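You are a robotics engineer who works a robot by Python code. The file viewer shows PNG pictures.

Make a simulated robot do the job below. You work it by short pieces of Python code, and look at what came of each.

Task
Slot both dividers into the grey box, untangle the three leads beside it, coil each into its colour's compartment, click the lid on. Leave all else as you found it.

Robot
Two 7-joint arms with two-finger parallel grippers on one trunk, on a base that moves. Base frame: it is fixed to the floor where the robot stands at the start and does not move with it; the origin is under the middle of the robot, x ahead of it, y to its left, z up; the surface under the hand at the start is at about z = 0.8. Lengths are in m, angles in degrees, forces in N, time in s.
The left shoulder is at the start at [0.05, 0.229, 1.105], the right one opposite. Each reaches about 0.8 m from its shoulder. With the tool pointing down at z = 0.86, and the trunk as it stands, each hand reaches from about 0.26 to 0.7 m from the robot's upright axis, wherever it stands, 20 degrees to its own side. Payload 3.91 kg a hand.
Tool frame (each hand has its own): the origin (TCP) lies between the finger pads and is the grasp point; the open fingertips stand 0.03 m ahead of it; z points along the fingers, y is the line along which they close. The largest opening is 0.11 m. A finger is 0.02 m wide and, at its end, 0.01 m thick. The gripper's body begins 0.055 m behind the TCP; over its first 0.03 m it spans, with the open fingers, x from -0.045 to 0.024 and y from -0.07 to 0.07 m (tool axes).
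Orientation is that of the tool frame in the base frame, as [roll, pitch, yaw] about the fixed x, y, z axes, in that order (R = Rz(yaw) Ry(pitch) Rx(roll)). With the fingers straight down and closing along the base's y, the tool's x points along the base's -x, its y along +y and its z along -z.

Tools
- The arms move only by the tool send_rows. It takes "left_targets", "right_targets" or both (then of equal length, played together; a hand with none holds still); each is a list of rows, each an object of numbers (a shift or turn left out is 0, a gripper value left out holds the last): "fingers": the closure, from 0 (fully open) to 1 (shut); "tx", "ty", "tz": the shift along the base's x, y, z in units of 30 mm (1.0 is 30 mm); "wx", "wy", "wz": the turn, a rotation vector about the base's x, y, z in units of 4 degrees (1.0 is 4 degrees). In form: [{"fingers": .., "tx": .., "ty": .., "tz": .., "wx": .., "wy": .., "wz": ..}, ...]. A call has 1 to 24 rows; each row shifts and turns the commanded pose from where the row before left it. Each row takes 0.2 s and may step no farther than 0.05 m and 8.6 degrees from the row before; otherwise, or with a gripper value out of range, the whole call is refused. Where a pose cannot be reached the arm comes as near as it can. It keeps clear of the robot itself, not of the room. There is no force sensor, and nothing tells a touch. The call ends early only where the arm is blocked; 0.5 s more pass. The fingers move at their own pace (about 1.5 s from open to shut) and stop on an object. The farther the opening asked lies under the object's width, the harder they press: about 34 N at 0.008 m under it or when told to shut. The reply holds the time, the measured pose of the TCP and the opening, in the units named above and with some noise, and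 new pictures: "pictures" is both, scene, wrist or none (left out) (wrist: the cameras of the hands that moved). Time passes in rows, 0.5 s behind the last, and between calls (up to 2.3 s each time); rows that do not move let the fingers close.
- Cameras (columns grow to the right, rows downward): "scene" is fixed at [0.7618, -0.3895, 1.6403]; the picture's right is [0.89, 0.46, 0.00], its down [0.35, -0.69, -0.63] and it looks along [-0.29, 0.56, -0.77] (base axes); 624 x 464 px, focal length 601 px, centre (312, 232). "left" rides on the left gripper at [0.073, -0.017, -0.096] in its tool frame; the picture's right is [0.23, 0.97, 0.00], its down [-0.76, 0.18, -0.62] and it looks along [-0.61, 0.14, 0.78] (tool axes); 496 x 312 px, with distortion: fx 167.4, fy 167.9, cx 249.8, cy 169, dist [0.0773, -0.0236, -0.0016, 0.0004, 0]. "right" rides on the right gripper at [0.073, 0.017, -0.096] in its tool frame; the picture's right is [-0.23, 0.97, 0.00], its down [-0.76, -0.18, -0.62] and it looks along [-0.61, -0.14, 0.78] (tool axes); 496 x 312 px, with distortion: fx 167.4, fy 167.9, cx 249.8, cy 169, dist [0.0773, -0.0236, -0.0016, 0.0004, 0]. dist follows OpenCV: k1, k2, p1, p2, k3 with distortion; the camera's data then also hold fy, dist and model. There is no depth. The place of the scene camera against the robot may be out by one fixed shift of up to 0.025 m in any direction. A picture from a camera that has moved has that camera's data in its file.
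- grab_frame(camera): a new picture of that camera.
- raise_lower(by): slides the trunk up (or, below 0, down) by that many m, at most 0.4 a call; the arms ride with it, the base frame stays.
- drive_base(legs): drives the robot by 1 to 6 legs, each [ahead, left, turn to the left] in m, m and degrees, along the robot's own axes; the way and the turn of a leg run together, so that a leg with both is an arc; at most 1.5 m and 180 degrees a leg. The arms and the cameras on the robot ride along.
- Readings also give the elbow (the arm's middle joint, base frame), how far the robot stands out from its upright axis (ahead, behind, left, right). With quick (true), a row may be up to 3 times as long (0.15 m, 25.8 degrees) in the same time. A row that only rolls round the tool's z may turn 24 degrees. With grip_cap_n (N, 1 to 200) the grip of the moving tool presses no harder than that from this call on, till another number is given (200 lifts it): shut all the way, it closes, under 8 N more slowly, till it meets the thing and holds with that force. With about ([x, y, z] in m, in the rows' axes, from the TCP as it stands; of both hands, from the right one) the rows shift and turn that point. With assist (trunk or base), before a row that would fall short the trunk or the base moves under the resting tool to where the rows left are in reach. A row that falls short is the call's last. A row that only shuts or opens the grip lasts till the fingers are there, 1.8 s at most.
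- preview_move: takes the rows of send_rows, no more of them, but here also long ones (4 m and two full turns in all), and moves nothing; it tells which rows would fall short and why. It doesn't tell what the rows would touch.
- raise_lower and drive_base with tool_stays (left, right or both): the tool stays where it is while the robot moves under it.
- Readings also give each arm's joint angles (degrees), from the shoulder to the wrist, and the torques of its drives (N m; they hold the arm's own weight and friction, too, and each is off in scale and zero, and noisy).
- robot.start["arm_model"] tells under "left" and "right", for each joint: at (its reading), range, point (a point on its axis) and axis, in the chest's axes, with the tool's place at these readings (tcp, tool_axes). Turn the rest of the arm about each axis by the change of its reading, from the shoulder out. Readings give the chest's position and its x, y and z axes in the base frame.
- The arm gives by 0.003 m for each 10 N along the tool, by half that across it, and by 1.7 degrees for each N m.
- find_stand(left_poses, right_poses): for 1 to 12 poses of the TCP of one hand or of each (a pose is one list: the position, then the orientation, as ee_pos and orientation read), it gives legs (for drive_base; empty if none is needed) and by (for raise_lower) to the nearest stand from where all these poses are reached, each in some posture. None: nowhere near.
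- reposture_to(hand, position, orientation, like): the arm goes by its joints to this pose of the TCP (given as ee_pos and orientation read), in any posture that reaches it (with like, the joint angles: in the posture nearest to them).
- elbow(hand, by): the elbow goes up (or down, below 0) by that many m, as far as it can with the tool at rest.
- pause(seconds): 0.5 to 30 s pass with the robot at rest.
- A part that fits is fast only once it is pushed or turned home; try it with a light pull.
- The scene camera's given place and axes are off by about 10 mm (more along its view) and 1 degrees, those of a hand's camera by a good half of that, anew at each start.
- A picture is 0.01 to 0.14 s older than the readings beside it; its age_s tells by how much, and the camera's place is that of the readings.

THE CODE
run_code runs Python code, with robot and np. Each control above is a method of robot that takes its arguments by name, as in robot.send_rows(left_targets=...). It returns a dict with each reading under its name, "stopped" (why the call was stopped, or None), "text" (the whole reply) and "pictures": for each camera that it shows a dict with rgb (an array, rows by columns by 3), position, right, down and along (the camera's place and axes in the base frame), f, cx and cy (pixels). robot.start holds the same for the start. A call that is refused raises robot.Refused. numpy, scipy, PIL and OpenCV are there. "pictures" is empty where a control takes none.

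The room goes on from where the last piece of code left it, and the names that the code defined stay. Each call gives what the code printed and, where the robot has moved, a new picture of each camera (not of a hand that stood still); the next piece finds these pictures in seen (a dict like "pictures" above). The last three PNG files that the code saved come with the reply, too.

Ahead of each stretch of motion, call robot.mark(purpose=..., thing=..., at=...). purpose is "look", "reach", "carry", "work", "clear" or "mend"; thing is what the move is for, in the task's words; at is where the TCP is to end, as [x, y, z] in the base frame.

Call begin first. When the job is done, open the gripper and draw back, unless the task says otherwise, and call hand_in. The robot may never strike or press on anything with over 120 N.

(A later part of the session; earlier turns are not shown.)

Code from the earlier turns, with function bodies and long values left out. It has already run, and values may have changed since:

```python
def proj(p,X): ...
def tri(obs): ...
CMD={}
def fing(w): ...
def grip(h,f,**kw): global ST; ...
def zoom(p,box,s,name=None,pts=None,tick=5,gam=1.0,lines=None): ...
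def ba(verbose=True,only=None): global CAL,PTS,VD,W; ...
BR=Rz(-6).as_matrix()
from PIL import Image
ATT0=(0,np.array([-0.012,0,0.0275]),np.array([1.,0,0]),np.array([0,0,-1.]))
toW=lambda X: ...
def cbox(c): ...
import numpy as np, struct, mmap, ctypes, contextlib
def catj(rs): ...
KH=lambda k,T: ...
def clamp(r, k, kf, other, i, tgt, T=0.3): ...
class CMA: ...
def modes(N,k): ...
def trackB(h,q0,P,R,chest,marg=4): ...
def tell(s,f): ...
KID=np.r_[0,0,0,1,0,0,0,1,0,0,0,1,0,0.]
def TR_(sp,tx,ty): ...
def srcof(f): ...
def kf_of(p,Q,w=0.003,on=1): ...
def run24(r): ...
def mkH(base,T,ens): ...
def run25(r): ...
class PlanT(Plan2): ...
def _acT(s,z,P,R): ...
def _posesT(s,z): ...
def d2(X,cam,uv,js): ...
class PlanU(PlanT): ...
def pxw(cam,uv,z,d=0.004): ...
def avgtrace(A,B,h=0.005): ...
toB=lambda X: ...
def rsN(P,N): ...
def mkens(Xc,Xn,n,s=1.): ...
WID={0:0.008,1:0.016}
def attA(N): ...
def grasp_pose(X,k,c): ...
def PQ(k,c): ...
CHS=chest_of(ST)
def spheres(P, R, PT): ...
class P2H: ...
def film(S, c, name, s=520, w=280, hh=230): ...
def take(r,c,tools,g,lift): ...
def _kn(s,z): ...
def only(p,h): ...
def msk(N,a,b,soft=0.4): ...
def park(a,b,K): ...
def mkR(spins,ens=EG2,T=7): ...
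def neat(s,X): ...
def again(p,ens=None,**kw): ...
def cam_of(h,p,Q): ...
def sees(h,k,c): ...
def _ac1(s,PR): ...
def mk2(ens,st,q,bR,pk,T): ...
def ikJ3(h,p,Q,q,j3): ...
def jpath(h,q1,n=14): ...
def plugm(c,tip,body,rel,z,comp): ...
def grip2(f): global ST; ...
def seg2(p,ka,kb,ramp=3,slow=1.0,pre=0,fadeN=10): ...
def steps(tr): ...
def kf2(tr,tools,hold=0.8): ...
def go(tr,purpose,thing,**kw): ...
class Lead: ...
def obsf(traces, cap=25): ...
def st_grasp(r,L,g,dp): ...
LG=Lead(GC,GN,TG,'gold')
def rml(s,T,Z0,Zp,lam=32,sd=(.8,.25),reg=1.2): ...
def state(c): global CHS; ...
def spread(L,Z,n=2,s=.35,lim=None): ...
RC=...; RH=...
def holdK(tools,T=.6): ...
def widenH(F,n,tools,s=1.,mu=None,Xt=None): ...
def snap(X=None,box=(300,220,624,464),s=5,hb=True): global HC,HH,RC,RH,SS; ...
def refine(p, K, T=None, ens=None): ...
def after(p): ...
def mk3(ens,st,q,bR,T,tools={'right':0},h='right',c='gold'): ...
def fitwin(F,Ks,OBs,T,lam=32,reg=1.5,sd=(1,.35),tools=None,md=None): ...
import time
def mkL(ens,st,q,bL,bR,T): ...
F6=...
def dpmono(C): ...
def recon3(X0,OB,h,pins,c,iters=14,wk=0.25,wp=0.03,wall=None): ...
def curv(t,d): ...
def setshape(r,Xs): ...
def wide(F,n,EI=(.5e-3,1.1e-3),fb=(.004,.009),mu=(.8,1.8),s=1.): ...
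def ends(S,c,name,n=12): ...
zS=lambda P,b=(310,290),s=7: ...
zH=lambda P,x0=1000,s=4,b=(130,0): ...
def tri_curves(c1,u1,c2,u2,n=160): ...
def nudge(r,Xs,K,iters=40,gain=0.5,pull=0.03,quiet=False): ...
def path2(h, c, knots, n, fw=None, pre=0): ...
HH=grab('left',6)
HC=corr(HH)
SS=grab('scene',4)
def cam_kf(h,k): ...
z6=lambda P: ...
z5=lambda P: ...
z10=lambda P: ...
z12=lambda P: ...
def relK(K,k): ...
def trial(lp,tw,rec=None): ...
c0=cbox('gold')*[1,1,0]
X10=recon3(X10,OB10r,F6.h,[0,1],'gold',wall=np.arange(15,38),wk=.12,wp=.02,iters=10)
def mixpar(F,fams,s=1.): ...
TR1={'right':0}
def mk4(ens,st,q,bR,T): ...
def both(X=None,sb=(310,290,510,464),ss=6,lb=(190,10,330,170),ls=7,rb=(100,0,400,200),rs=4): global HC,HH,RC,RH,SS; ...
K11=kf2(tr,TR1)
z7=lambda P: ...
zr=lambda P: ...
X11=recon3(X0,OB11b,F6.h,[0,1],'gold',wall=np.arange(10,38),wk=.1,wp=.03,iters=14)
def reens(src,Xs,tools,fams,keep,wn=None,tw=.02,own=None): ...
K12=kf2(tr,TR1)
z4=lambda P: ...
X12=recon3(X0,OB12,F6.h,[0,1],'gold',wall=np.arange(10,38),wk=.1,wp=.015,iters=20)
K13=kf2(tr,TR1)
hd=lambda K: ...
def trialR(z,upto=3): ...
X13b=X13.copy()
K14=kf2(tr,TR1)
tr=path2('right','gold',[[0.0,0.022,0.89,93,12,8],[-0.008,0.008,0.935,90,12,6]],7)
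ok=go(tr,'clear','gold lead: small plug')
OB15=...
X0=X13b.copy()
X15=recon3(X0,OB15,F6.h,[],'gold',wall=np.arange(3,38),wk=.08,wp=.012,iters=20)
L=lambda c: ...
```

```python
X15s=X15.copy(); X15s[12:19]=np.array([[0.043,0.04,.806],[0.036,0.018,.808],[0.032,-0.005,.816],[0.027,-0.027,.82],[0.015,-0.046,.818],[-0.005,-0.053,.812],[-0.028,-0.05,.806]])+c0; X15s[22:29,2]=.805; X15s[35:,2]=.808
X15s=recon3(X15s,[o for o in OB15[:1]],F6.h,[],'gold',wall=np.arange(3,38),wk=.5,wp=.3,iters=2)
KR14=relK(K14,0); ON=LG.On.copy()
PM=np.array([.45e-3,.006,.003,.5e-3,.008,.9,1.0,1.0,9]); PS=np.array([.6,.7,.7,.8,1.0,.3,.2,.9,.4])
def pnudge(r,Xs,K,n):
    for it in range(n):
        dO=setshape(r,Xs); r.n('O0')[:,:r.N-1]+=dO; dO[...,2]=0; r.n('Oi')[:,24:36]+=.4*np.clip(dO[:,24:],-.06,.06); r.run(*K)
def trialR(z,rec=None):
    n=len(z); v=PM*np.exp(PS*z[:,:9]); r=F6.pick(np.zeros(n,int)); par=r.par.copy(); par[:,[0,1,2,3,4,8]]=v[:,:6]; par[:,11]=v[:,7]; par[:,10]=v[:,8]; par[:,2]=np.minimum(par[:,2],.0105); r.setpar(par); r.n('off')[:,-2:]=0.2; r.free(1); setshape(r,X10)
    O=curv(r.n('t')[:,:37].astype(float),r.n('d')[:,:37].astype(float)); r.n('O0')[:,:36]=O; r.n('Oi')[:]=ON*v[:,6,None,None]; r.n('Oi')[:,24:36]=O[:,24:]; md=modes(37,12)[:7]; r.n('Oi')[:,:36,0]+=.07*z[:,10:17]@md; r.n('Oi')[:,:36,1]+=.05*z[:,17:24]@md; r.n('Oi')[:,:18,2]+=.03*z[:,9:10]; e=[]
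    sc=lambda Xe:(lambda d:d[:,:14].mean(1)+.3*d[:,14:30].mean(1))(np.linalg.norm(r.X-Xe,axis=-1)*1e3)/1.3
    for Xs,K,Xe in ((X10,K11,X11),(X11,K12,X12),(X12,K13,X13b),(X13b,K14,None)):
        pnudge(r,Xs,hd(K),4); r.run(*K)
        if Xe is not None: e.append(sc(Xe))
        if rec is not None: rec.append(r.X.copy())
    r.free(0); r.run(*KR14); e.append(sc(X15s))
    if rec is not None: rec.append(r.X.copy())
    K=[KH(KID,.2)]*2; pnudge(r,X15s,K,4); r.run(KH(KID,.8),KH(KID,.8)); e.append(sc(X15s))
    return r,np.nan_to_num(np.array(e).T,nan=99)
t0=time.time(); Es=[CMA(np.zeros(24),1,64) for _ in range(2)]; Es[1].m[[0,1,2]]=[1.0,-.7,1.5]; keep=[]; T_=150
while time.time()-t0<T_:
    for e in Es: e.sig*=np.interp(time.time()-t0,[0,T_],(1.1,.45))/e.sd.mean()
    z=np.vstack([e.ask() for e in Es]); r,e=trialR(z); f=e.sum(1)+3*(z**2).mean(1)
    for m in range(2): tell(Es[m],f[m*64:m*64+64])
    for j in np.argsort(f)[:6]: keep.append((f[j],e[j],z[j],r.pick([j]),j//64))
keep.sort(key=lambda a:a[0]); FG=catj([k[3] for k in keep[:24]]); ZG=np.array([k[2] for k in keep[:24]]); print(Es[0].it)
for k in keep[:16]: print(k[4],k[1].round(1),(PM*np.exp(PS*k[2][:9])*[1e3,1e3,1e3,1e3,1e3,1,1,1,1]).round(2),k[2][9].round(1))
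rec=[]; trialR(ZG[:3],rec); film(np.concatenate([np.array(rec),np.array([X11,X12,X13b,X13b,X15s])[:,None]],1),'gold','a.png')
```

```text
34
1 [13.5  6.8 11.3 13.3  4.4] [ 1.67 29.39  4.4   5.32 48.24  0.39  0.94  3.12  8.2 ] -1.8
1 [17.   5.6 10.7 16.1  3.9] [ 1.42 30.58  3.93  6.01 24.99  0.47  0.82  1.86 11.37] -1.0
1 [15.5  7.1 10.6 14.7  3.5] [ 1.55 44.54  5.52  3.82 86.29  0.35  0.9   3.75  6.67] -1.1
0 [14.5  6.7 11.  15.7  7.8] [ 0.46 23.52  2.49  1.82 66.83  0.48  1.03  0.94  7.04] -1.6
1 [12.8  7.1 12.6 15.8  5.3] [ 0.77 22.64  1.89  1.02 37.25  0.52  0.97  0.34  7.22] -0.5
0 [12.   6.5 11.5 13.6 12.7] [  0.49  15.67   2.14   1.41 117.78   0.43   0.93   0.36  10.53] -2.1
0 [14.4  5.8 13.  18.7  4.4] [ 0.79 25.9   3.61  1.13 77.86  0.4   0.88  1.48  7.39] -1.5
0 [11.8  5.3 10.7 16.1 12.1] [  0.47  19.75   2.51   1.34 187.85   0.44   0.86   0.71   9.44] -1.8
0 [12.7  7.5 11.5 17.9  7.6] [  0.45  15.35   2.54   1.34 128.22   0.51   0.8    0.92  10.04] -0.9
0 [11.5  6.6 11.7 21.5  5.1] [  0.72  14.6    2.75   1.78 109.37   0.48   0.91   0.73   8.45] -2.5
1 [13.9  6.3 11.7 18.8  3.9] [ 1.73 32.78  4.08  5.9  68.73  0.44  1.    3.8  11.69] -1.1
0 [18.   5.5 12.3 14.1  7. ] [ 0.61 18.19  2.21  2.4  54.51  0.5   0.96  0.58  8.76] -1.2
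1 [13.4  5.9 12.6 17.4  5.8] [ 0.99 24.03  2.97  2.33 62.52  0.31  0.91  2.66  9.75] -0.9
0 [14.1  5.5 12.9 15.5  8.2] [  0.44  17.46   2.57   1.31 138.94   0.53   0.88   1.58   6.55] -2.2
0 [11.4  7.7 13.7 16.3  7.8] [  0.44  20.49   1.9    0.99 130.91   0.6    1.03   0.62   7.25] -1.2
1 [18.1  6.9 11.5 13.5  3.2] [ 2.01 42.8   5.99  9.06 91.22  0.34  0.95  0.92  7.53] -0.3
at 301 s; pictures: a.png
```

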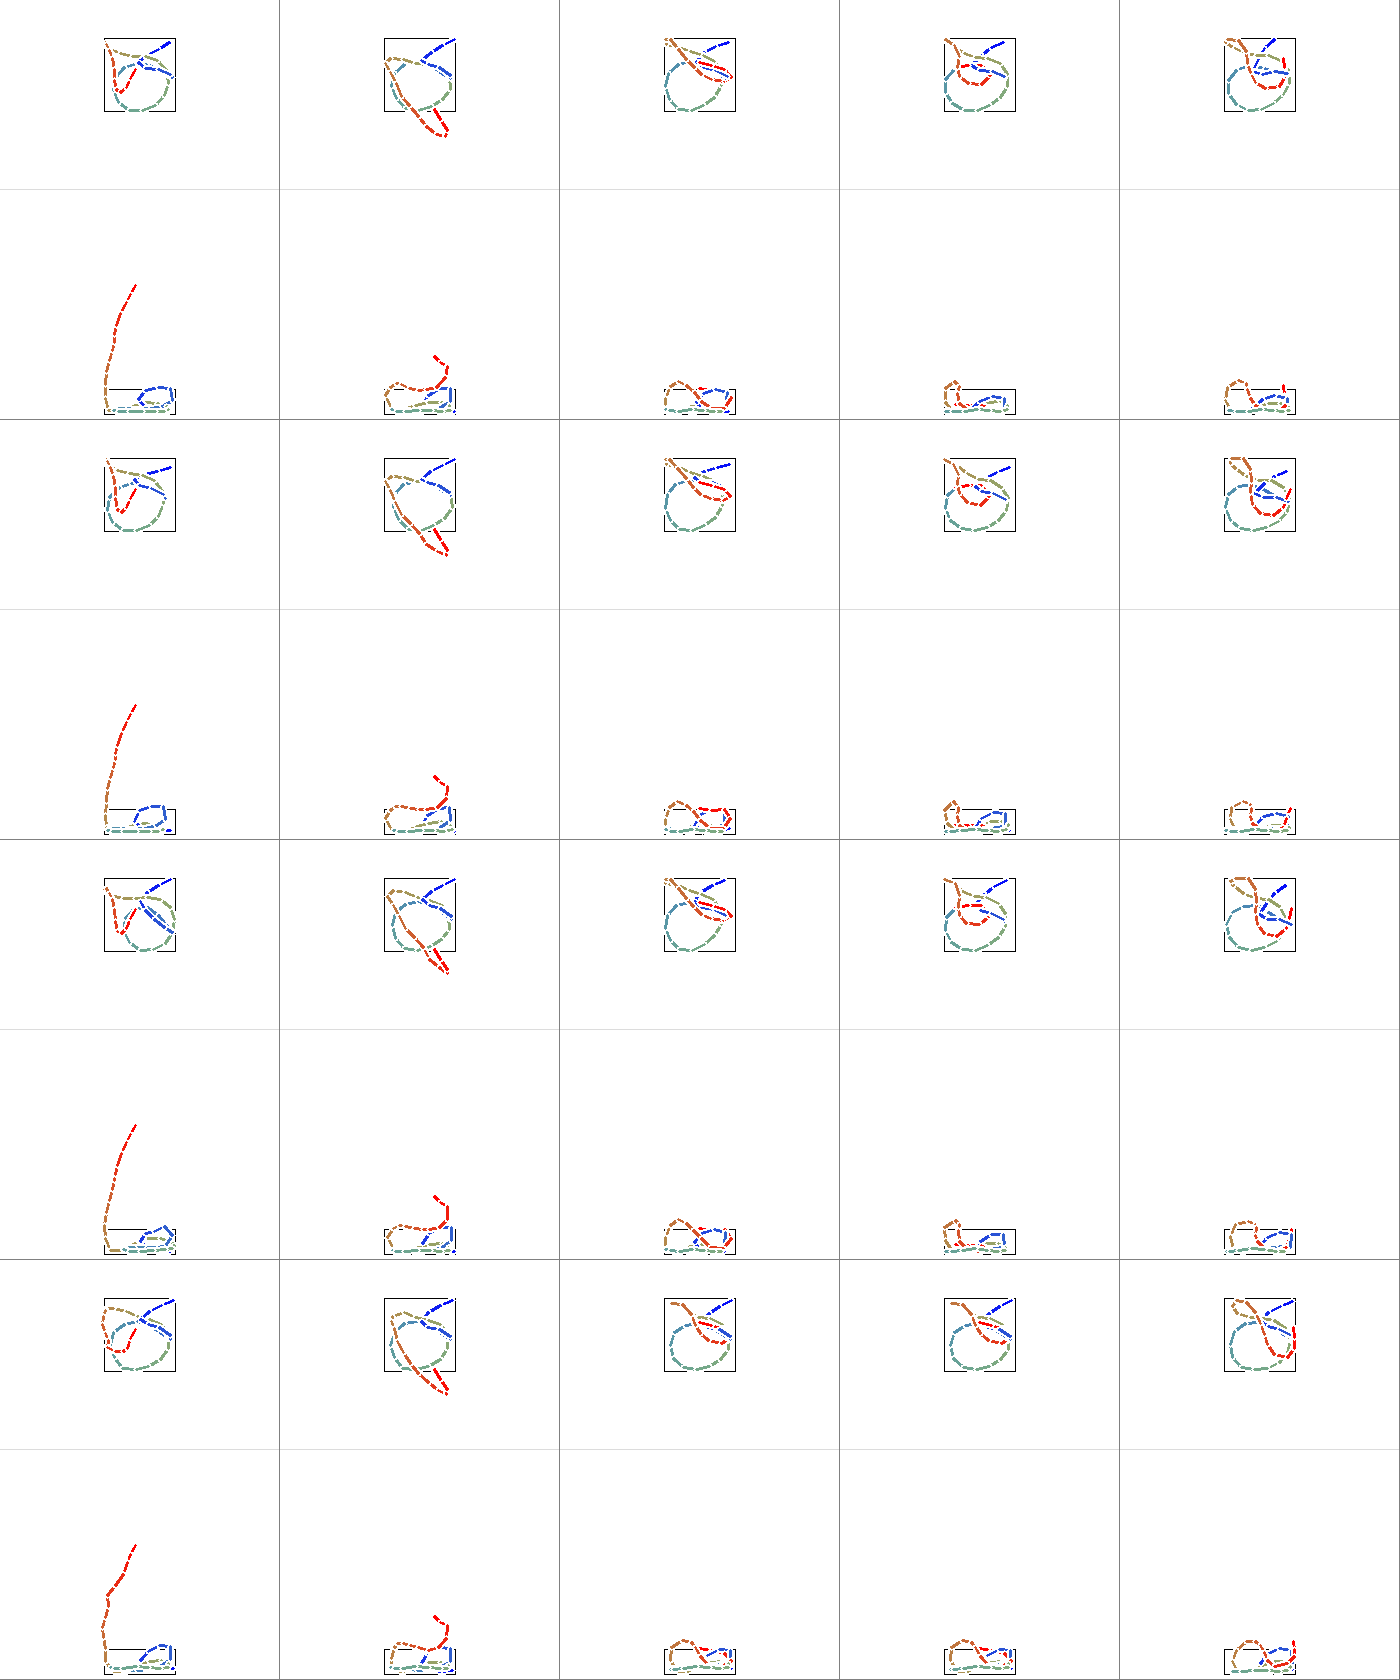

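```python
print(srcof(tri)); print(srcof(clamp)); print(ATT0,attA(37),WID)
for nm,a,b,c_ in (('relief',(410,905),(770,60),(350,612)),('body',(450,915),(703,78),(367,643)),('tip',(492,924),(637,93),(386,666))):
    P=tri([(W['S'],z6([a])[0]),(RC,z5([b])[0]),(HC,z7([c_])[0])]) ; print(nm,P, (toB(P[0] if isinstance(P,tuple) else P)-c0).round(4))
```

```text
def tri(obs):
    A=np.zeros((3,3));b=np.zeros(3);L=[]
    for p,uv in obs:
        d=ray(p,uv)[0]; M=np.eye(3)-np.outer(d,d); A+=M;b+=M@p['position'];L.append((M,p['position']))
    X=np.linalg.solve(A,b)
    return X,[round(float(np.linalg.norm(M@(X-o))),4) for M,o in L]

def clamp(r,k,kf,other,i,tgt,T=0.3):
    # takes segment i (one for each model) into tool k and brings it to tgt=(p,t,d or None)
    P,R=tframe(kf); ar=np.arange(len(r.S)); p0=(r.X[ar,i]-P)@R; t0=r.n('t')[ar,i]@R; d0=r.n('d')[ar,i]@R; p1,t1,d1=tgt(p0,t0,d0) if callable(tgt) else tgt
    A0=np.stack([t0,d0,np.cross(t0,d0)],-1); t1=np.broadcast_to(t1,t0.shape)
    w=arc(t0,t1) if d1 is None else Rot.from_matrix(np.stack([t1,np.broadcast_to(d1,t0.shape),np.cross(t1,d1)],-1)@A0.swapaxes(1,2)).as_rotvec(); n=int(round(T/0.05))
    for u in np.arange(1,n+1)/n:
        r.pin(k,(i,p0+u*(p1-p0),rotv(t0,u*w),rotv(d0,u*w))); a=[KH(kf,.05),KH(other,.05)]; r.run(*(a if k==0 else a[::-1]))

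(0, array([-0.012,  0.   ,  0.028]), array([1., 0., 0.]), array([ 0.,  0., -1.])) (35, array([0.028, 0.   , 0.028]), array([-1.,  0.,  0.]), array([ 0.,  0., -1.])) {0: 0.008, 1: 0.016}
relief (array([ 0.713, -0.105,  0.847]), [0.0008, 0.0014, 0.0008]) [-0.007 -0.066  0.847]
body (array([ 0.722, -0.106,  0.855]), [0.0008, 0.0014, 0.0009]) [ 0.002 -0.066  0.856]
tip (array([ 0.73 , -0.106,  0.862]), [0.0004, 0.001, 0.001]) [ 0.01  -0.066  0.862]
at 301 s; pictures: none, as the robot has not moved
```

```python
KF0=[KH(KID,.2)]*2
Xg=X15s.copy(); dirp=np.array([.75,0,.66]); Xg[0]=c0+[0.002,-0.066,0.856]+dirp*.013; Xg[1]=Xg[0]-dirp*F6.h
Eg=nudge(FG.pick(range(24)),Xg,KF0,iters=20,gain=.3,quiet=True); d=np.linalg.norm(Eg.X-Xg,axis=-1)*1e3; sc=d[:,:14].mean(1); o=np.argsort(sc)[:16]; print(sc[o].round(1)); Eg=Eg.pick(o)
def gknot(pt,spin,tx,ty,depth): # tool pose with the point pt lying 'depth' inside the finger tips
    z=BR.T@TR_(spin,tx,ty).as_matrix()[:,2]; return np.r_[np.array(pt)-z*(0.03-depth),spin,tx,ty]
def pinned(E_,g,c,k=0):
    r=E_.pick(range(len(E_.S))); setshape(r,Xg); kf=kf_of(*PQ(g,c),WID[k],1); clamp(r,k,kf,KID,np.zeros(len(r.S),int),lambda p,t,d:(p*[1,0,1],t,None),0.2); return r
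st,q=state('gold'); gR=gknot([0.002,-0.066,0.856],0,35,0,.004); gL=gknot([0.002,-0.066,0.856],-180,30,-10,.004); print(gR,gL)
def ikk(h,g,c,q0):
    P,Q=PQ(g,c); Qs,E_,PT=trackB(h,np.array(q0,float),np.tile(P,(1,25,1)),np.tile(Q.as_matrix(),(1,25,1,1)),CHS,7); return Qs[0,-1],E_[0,-1]
qR,e1=ikk('right',gR,'gold',q['right']); qL,e2=ikk('left',gL,'gold',[69,6,-104,53,90,-63,-130]); print(qR.round(),e1,qL.round(),e2)
parkR=np.array([0.06,-0.30,1.0,-60,30,0]); qP,_=ikk('right',parkR,'gold',[46,33,-53,78,7,-37,110]); 
def mk5(ens,h,stt,qq,b,T):
    p=P2H(ens,'gold',{h:0},stt,qq,{h:np.array(b,float)},T,np.array([.02,.02,.016,15,9,9]),h); p.mask=msk(37,0,24); p.wr=(0,20); p.wmin=1.1; p.wt=.6; p.tmin=.9; p.wtop=25; p.ztop=.838; p.wneat=2.5; p.wn=.15; p.wi=.4; return p
pA=mk5(pinned(Eg,gR,'gold'),'right',{'left':st['left'],'right':gR},{'left':q['left'],'right':qR},[[-0.0,-0.06,0.97,30,40,10],[0.0,0.0,1.04,90,30,20],[-0.03,0.06,1.0,150,15,10],[-0.06,0.03,0.93,205,10,5],[-0.035,-0.02,0.85,235,5,0]],7)
pB=mk5(pinned(Eg,gL,'gold'),'left',{'left':gL,'right':parkR},{'left':qL,'right':qP},[[0.0,-0.05,0.97,-150,35,-5],[0.02,0.02,1.04,-80,20,0],[-0.03,0.07,1.0,-10,5,-5],[-0.07,0.02,0.93,60,5,-15],[-0.03,-0.03,0.85,115,5,-10]],7.5)
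for p in (pA,pB): p.opt(90,lam=48,sub=2,sd=(1.2,.5)); print('top',p.S[-1,0,:,:25,2].max(1).round(3))
film(np.stack([pA.S[:,0,0],pA.S[:,0,1],pB.S[:,0,0],pB.S[:,0,1]],1),'gold','a.png'); ends(np.vstack([pA.S[-1,0,:12].reshape(6,2,-1,3),pB.S[-1,0,:12].reshape(6,2,-1,3)]).reshape(2,6,2,-1,3).transpose(1,0,2,3,4).reshape(24,-1,3),'gold','b.png',24)
```

```text
[4.8 5.8 5.8 7.5 7.7 8.  8.2 9.  9.1 9.1 9.2 9.4 9.7 9.7 9.7 9.8]
[-0.013 -0.066  0.877  0.    35.     0.   ] [  -0.011   -0.062    0.878 -180.      30.     -10.   ]
[ 56.  18. -91.  84.  23. -68.  76.] 5.009713909224348e-06 [  66.    9. -103.   76.   38.  -54.  -86.] 7.393292851992032e-06
it 57 med 7.63 -> 4.17
f 3.41 arm 0.23 out [2 1 2 2 3 1 1 2 2 2 1 0 2 3 1 3] wind [1.2 1.7 1.2 0.6 1.2 1.  1.4 1.2 1.2 1.6 1.4 1.4] turn [0.3 0.5 0.5 0.2 0.1 0.4 0.4 1.6 0.1 1.5 0.5 1.5]
right E 0.0003 cl -0.003 qend [  65.  -10. -100.   35.   85.  -61. -142.]
[[ -0.013  -0.066   0.877   0.     35.      0.   ]
 [  0.02   -0.002   0.968  41.     27.     13.   ]
 [ -0.025  -0.038   0.996  83.     25.     23.   ]
 [ -0.024   0.038   1.013 122.     15.     18.   ]
 [ -0.077  -0.026   0.941 159.     -5.     10.   ]
 [ -0.016   0.033   0.841 182.      0.      7.   ]]
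gap 0.084
top [0.854 0.854 0.858 0.855 0.86  0.853 0.853 0.856 0.854 0.856 0.85  0.842 0.859 0.865 0.856 0.862]
it 54 med 7.75 -> 4.23
f 4.57 arm 0.38 out [9 2 6 5 4 0 0 0 0 0 4 4 8 6 0 0] wind [0.4 0.9 0.4 0.4 0.5 0.6 0.7 0.9 0.7 0.7 0.4 0.9] turn [ 0.4  0.5  0.3  0.4  0.4  0.6  0.4  0.5  0.3  0.4  0.3 -0.3]
left E 0.0000 cl -0.003 qend [ 47.   9. -56.  55.  56. -80.  78.]
[[  -0.011   -0.062    0.878 -180.      30.     -10.   ]
 [   0.025    0.011    0.97  -140.      26.     -23.   ]
 [   0.066    0.056    0.961  -78.      30.     -19.   ]
 [   0.03     0.081    0.948  -46.      13.      -9.   ]
 [   0.065   -0.017    0.914    5.      16.     -22.   ]
 [  -0.023    0.034    0.837   39.      -5.     -12.   ]]
gap 0.082
top [0.858 0.859 0.854 0.85  0.85  0.841 0.845 0.83  0.837 0.824 0.851 0.88  0.86  0.881 0.836 0.843]
at 301 s; pictures: a.png, b.png
```

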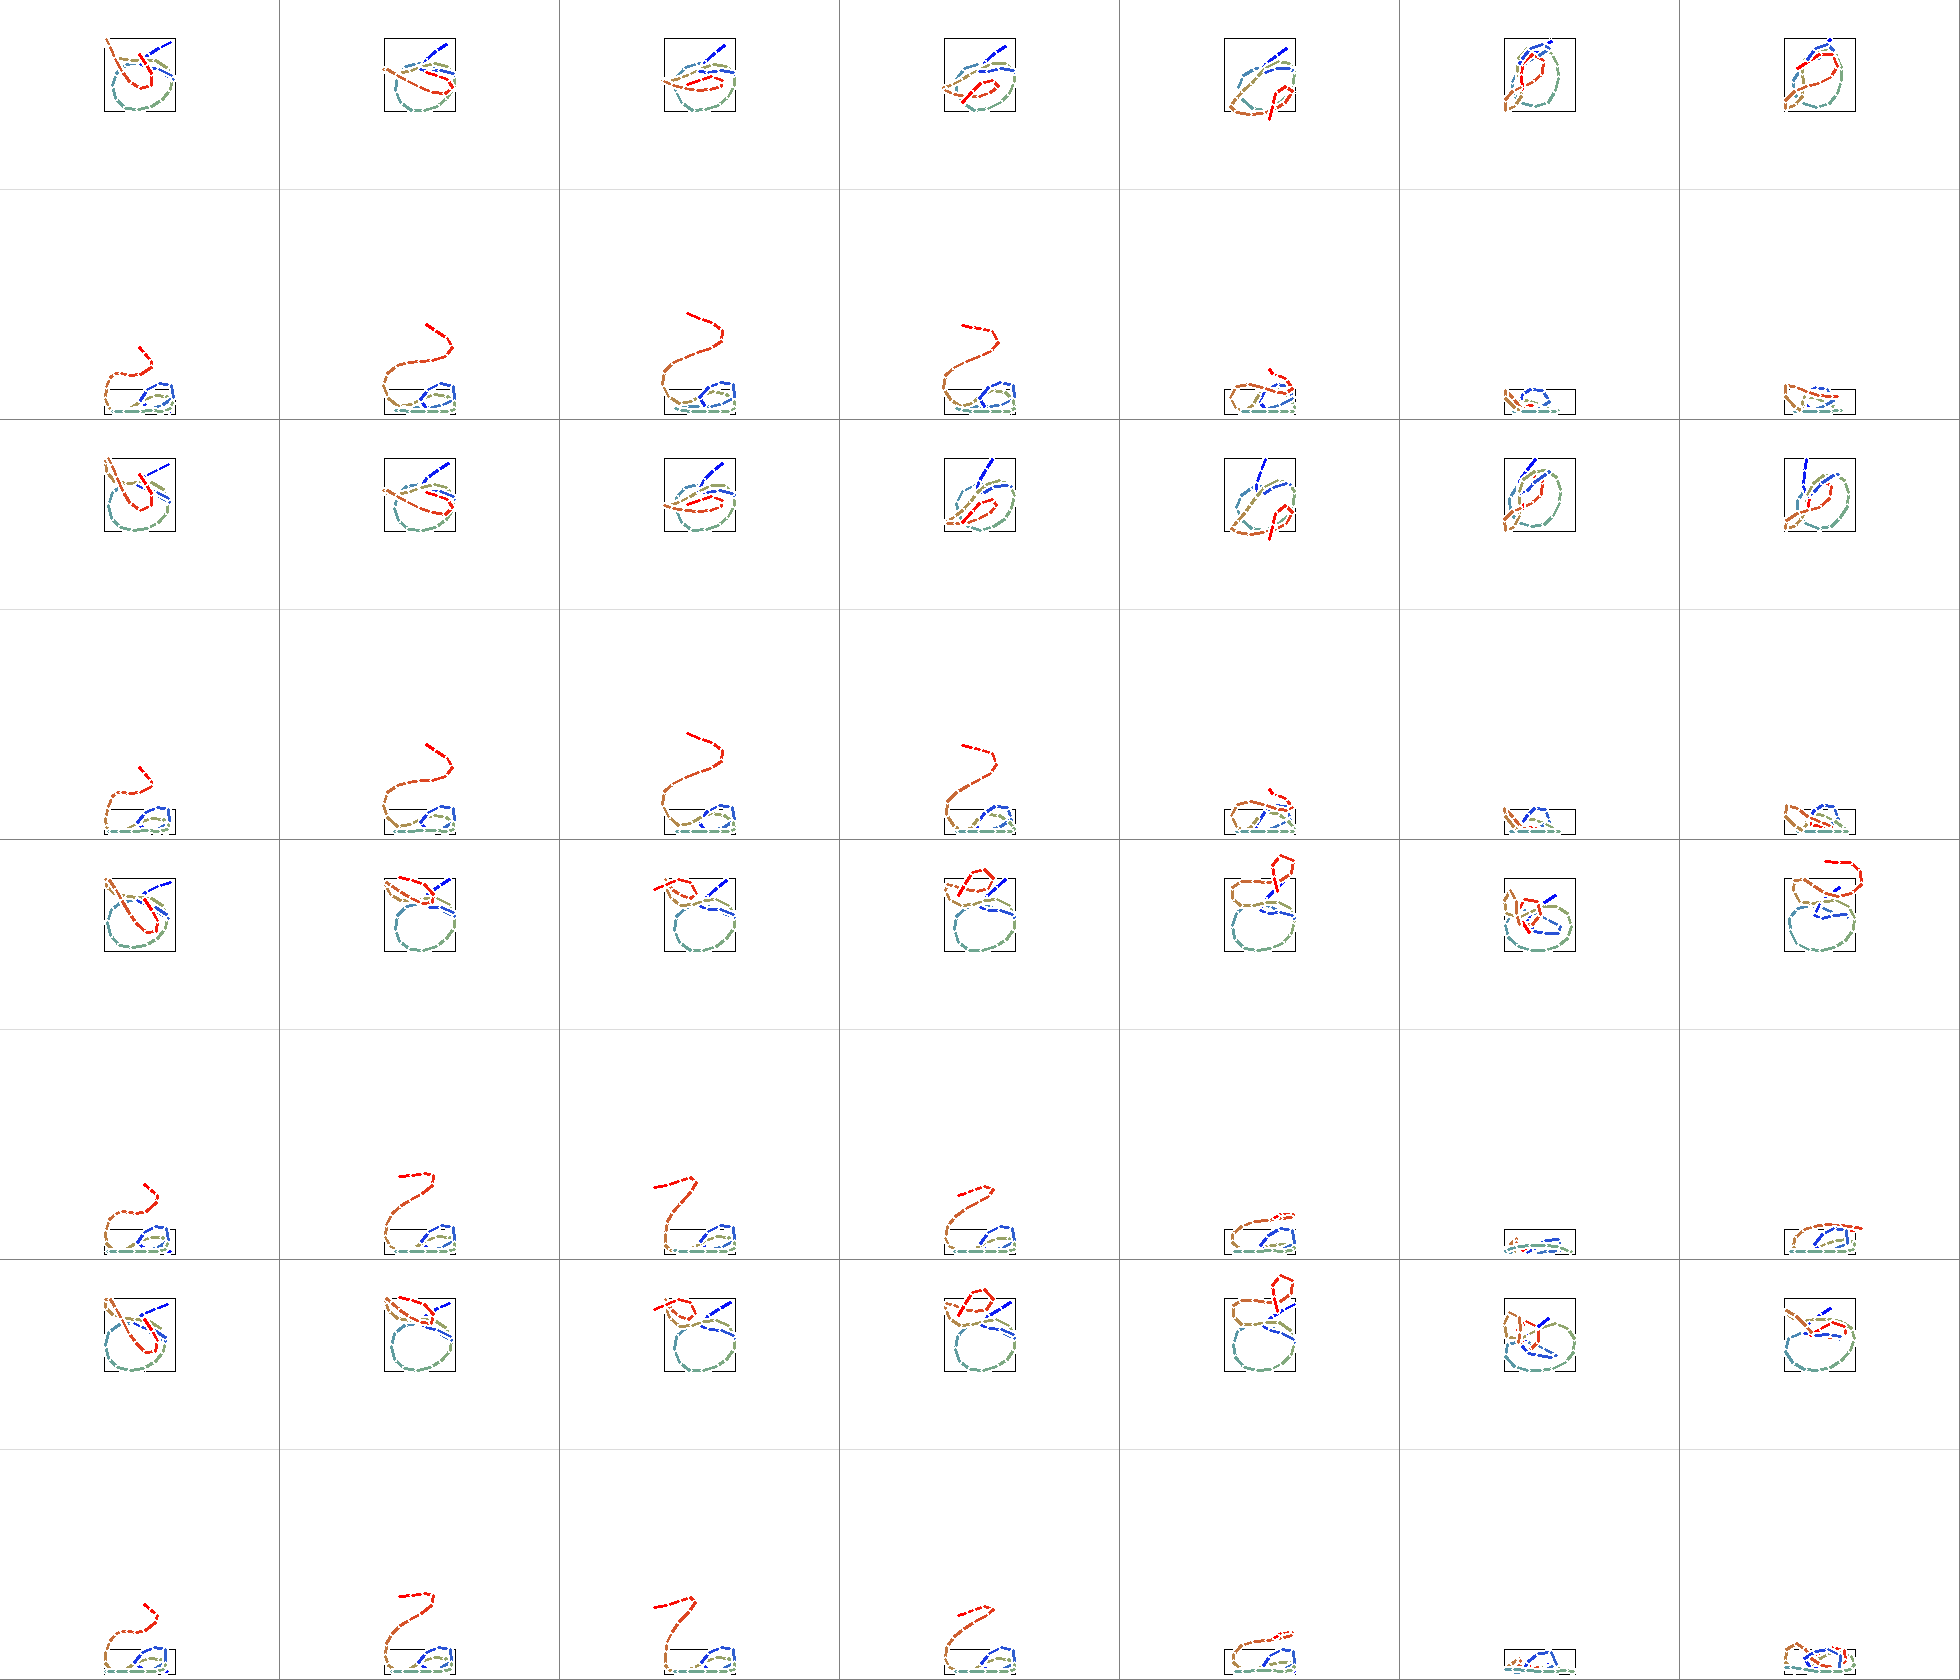

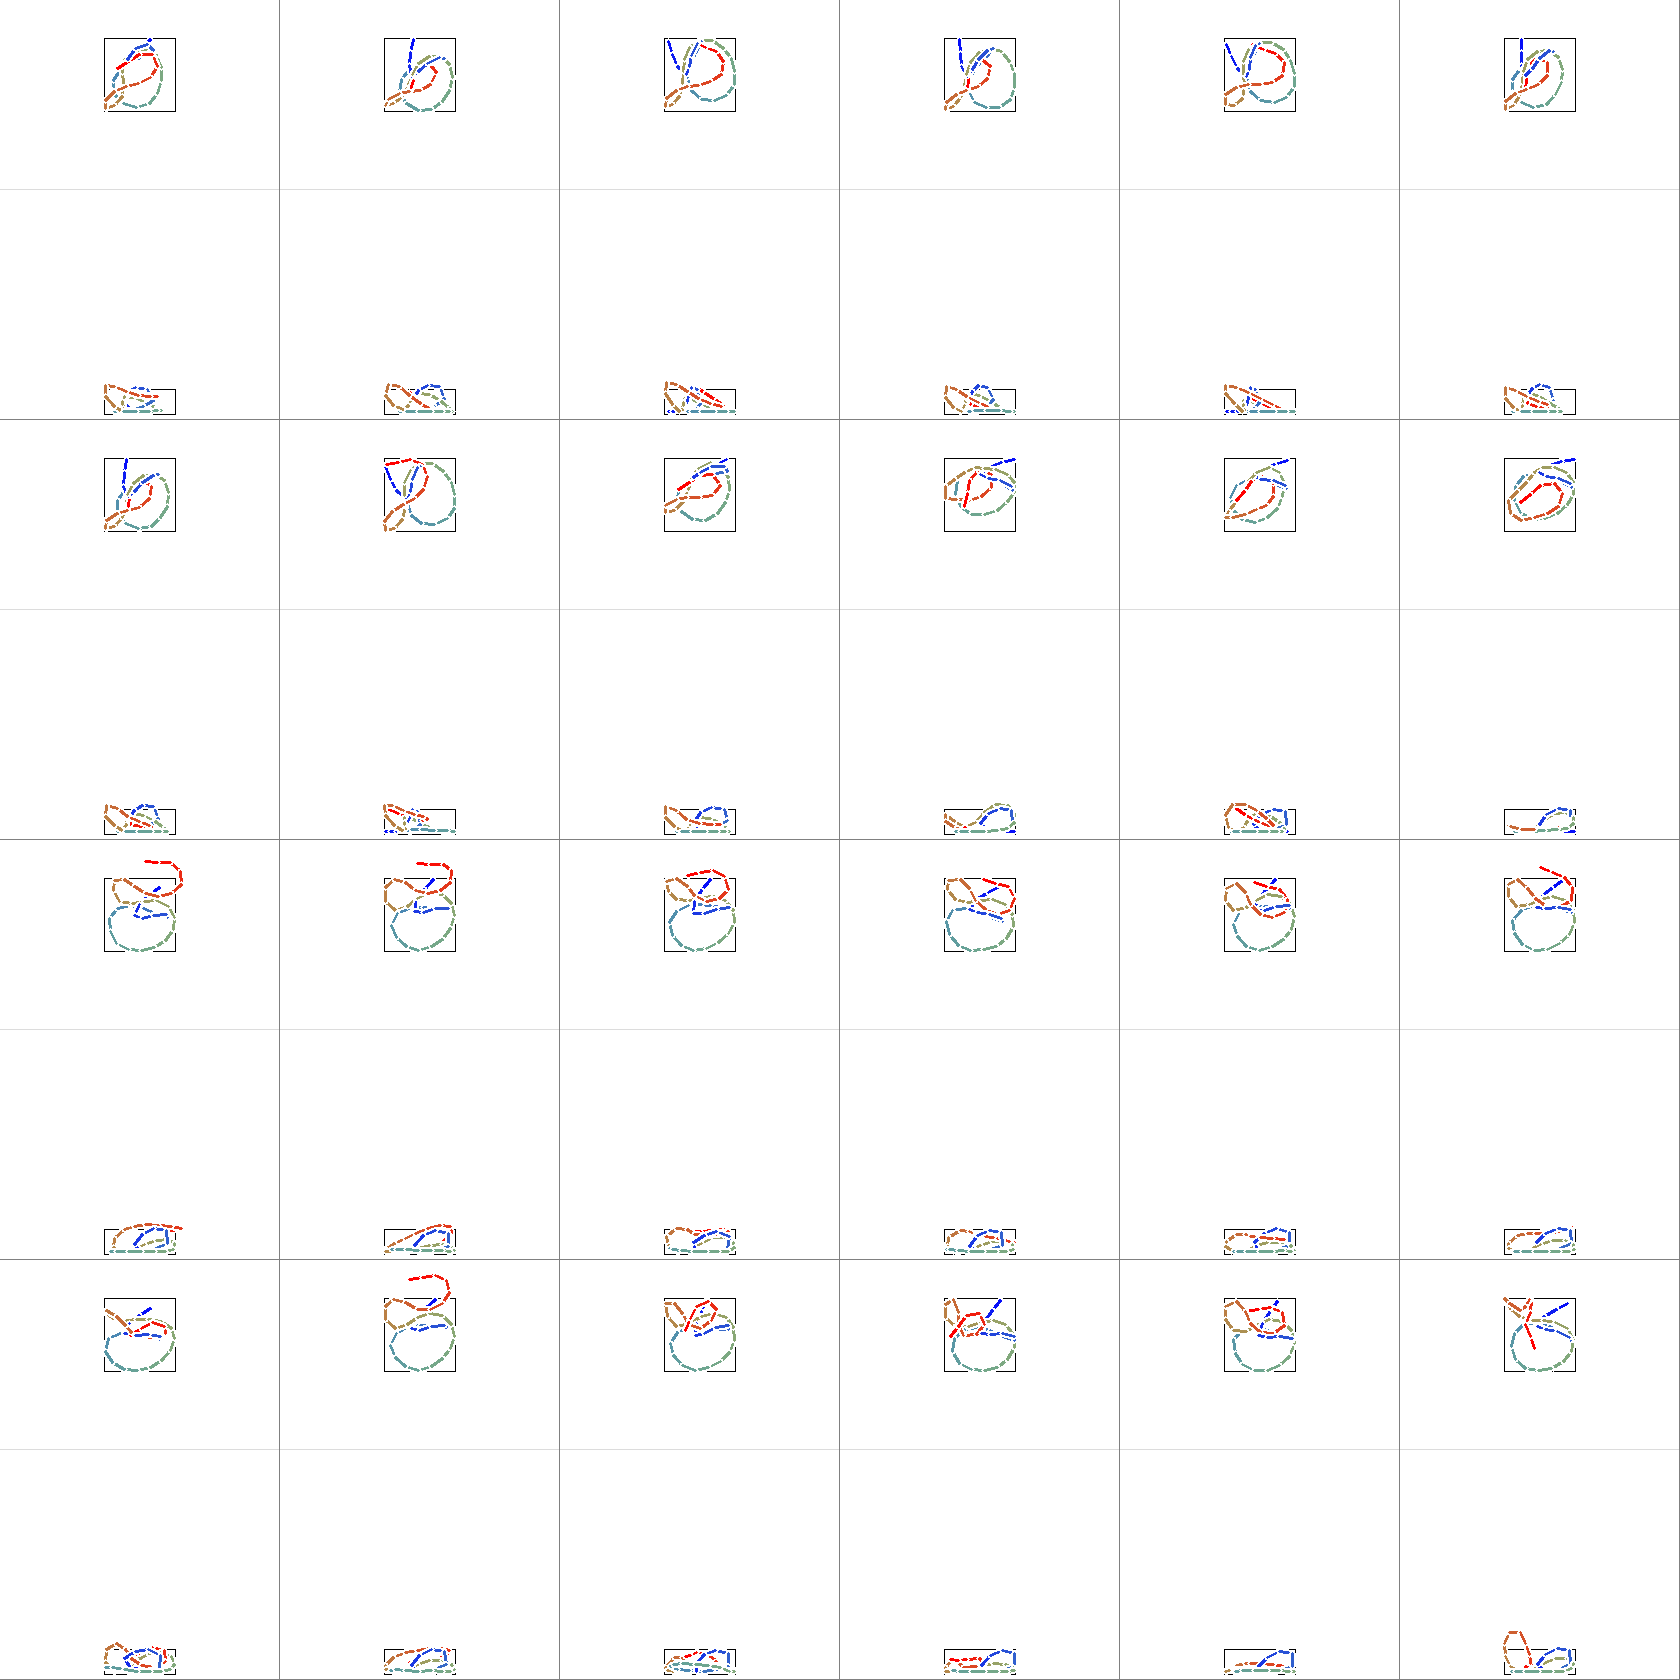

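```python
WID0=dict(WID); WID[0]=0.004
def pinch_ens(E_,Xs,i,c,sp0,tx,ty,depth=.006,k=0):
    m=(Xs[i]+Xs[i+1])/2-cbox(c)*[1,1,0]; t=Xs[i]-Xs[i+1]; sp=np.degrees(np.arctan2(t[1],t[0])); sp=sp+180*np.round((sp0-sp)/180); g=gknot(m,sp,tx,ty,depth)
    r=E_.pick(range(len(E_.S))); setshape(r,Xs); kf=kf_of(*PQ(g,c),WID[k],1); clamp(r,k,kf,KID,np.full(len(r.S),i),lambda p,t,d:(p*[1,0,1],t,None),0.1); return r,g
def mk6(i,b,T):
    r,g=pinch_ens(Eg,Xg,i,'gold',30,8,5); qq,e=ikk('right',g,'gold',q['right']); b=np.array(b,float); b[:,3]+=g[3]
    p=mk5(r,'right',{'left':st['left'],'right':g},{'left':q['left'],'right':qq},b,T); p.scale=np.array([.016,.016,.012,18,10,10]); p.wmin=.85; p.tmin=.7; p.wt=1.2; p.wneat=3; p.zend=.85; return p
PP=[]
for i,b in ((7,[[0.005,0.04,0.885,-20,8,5],[-0.035,0.045,0.842,-10,5,10]]),(6,[[-0.015,0.035,0.885,-10,8,5],[-0.045,0.03,0.842,20,5,10]]),(8,[[0.02,0.04,0.885,-20,8,5],[-0.015,0.045,0.842,-10,5,10]]),(5,[[-0.03,0.03,0.89,0,8,5],[-0.045,0.02,0.842,40,5,10]])):
    p=mk6(i,b,2.6); p.opt(40,lam=48,sub=3,sd=(1.3,.5)); print('top',p.S[-1,0,:,:25,2].max(1).round(3)); PP.append(p)
film(np.stack([p.S[:,0,0] for p in PP],1),'gold','a.png'); pb=min(PP,key=lambda p:p.f); ends(pb.S[-1,0],'gold','b.png',12)
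```

```text
it 32 med 5.40 -> 3.26
f 2.82 arm 0.03 out [0 0 0 1 0 0 0 0 1 0 0 0 0 0 0 0] wind [1.2 1.2 1.  1.  1.  1.3 1.2 1.3 1.3 1.2 1.2 1.2] turn [0.1 0.1 0.1 0.2 0.2 0.2 0.1 0.1 0.2 0.  0.1 0.2]
right E 0.0001 cl 0.002 qend [ 59.  -5. -82.  39.  76. -60.  40.]
[[ 0.029  0.002  0.882 25.     8.     5.   ]
 [ 0.009  0.022  0.899 10.    18.    15.   ]
 [-0.01   0.036  0.843 -7.     0.    18.   ]]
gap 0.089
top [0.846 0.841 0.841 0.851 0.847 0.833 0.843 0.836 0.857 0.839 0.839 0.841 0.844 0.839 0.843 0.836]
it 31 med 6.28 -> 3.56
f 3.19 arm 0.03 out [3 0 0 4 0 0 1 0 0 0 1 0 1 0 0 0] wind [0.7 1.2 0.8 0.6 0.8 1.  1.2 1.2 1.2 1.1 1.2 1.2] turn [0.1 0.1 0.1 0.2 0.2 0.1 0.1 0.1 0.1 0.  0.1 0.1]
right E 0.0001 cl 0.001 qend [ 60.  -7. -82.  33.  81. -66.  46.]
[[  0.008  -0.006   0.872  18.      8.      5.   ]
 [ -0.006   0.03    0.874   4.     -2.     21.   ]
 [ -0.022   0.03    0.842 -16.     -6.     16.   ]]
gap 0.096
top [0.867 0.843 0.841 0.868 0.849 0.841 0.851 0.841 0.844 0.842 0.851 0.835 0.85  0.843 0.849 0.842]
it 30 med 6.69 -> 3.10
f 2.92 arm 0.06 out [2 0 0 4 3 0 0 0 0 0 0 0 0 0 0 0] wind [1.3 1.  1.  1.1 1.  1.1 1.  1.3 0.8 1.3 1.  1.3] turn [0.2 0.2 0.2 0.3 0.2 0.2 0.2 0.2 0.2 0.1 0.2 0.2]
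right E 0.0002 cl -0.000 qend [ 51.   5. -83.  67.  34. -57.  66.]
[[ 0.05   0.015  0.886 38.     8.     5.   ]
 [ 0.035 -0.02   0.887 28.    23.    30.   ]
 [-0.02   0.024  0.841 -1.    24.    12.   ]]
gap 0.097
top [0.869 0.836 0.842 0.892 0.873 0.832 0.837 0.831 0.841 0.835 0.836 0.831 0.84  0.831 0.841 0.832]
it 31 med 6.58 -> 4.19
f 3.85 arm 0.04 out [4 2 0 8 2 0 2 0 2 1 2 0 2 0 2 2] wind [0.8 1.2 0.8 0.4 0.6 1.2 0.8 1.2 1.  1.2 1.2 1.2] turn [0.1 0.1 0.2 0.2 0.2 0.1 0.1 0.1 0.1 0.  0.1 0.1]
right E 0.0004 cl 0.001 qend [ 60.  -9. -80.  25.  87. -68.   4.]
[[ -0.013  -0.013   0.858  18.      8.      5.   ]
 [ -0.033   0.034   0.898  23.     -5.      9.   ]
 [ -0.022   0.029   0.842  18.    -10.     20.   ]]
gap 0.075
top [0.859 0.856 0.85  0.862 0.855 0.849 0.853 0.85  0.854 0.851 0.859 0.848 0.858 0.847 0.861 0.853]
at 301 s; pictures: a.png, b.png
```

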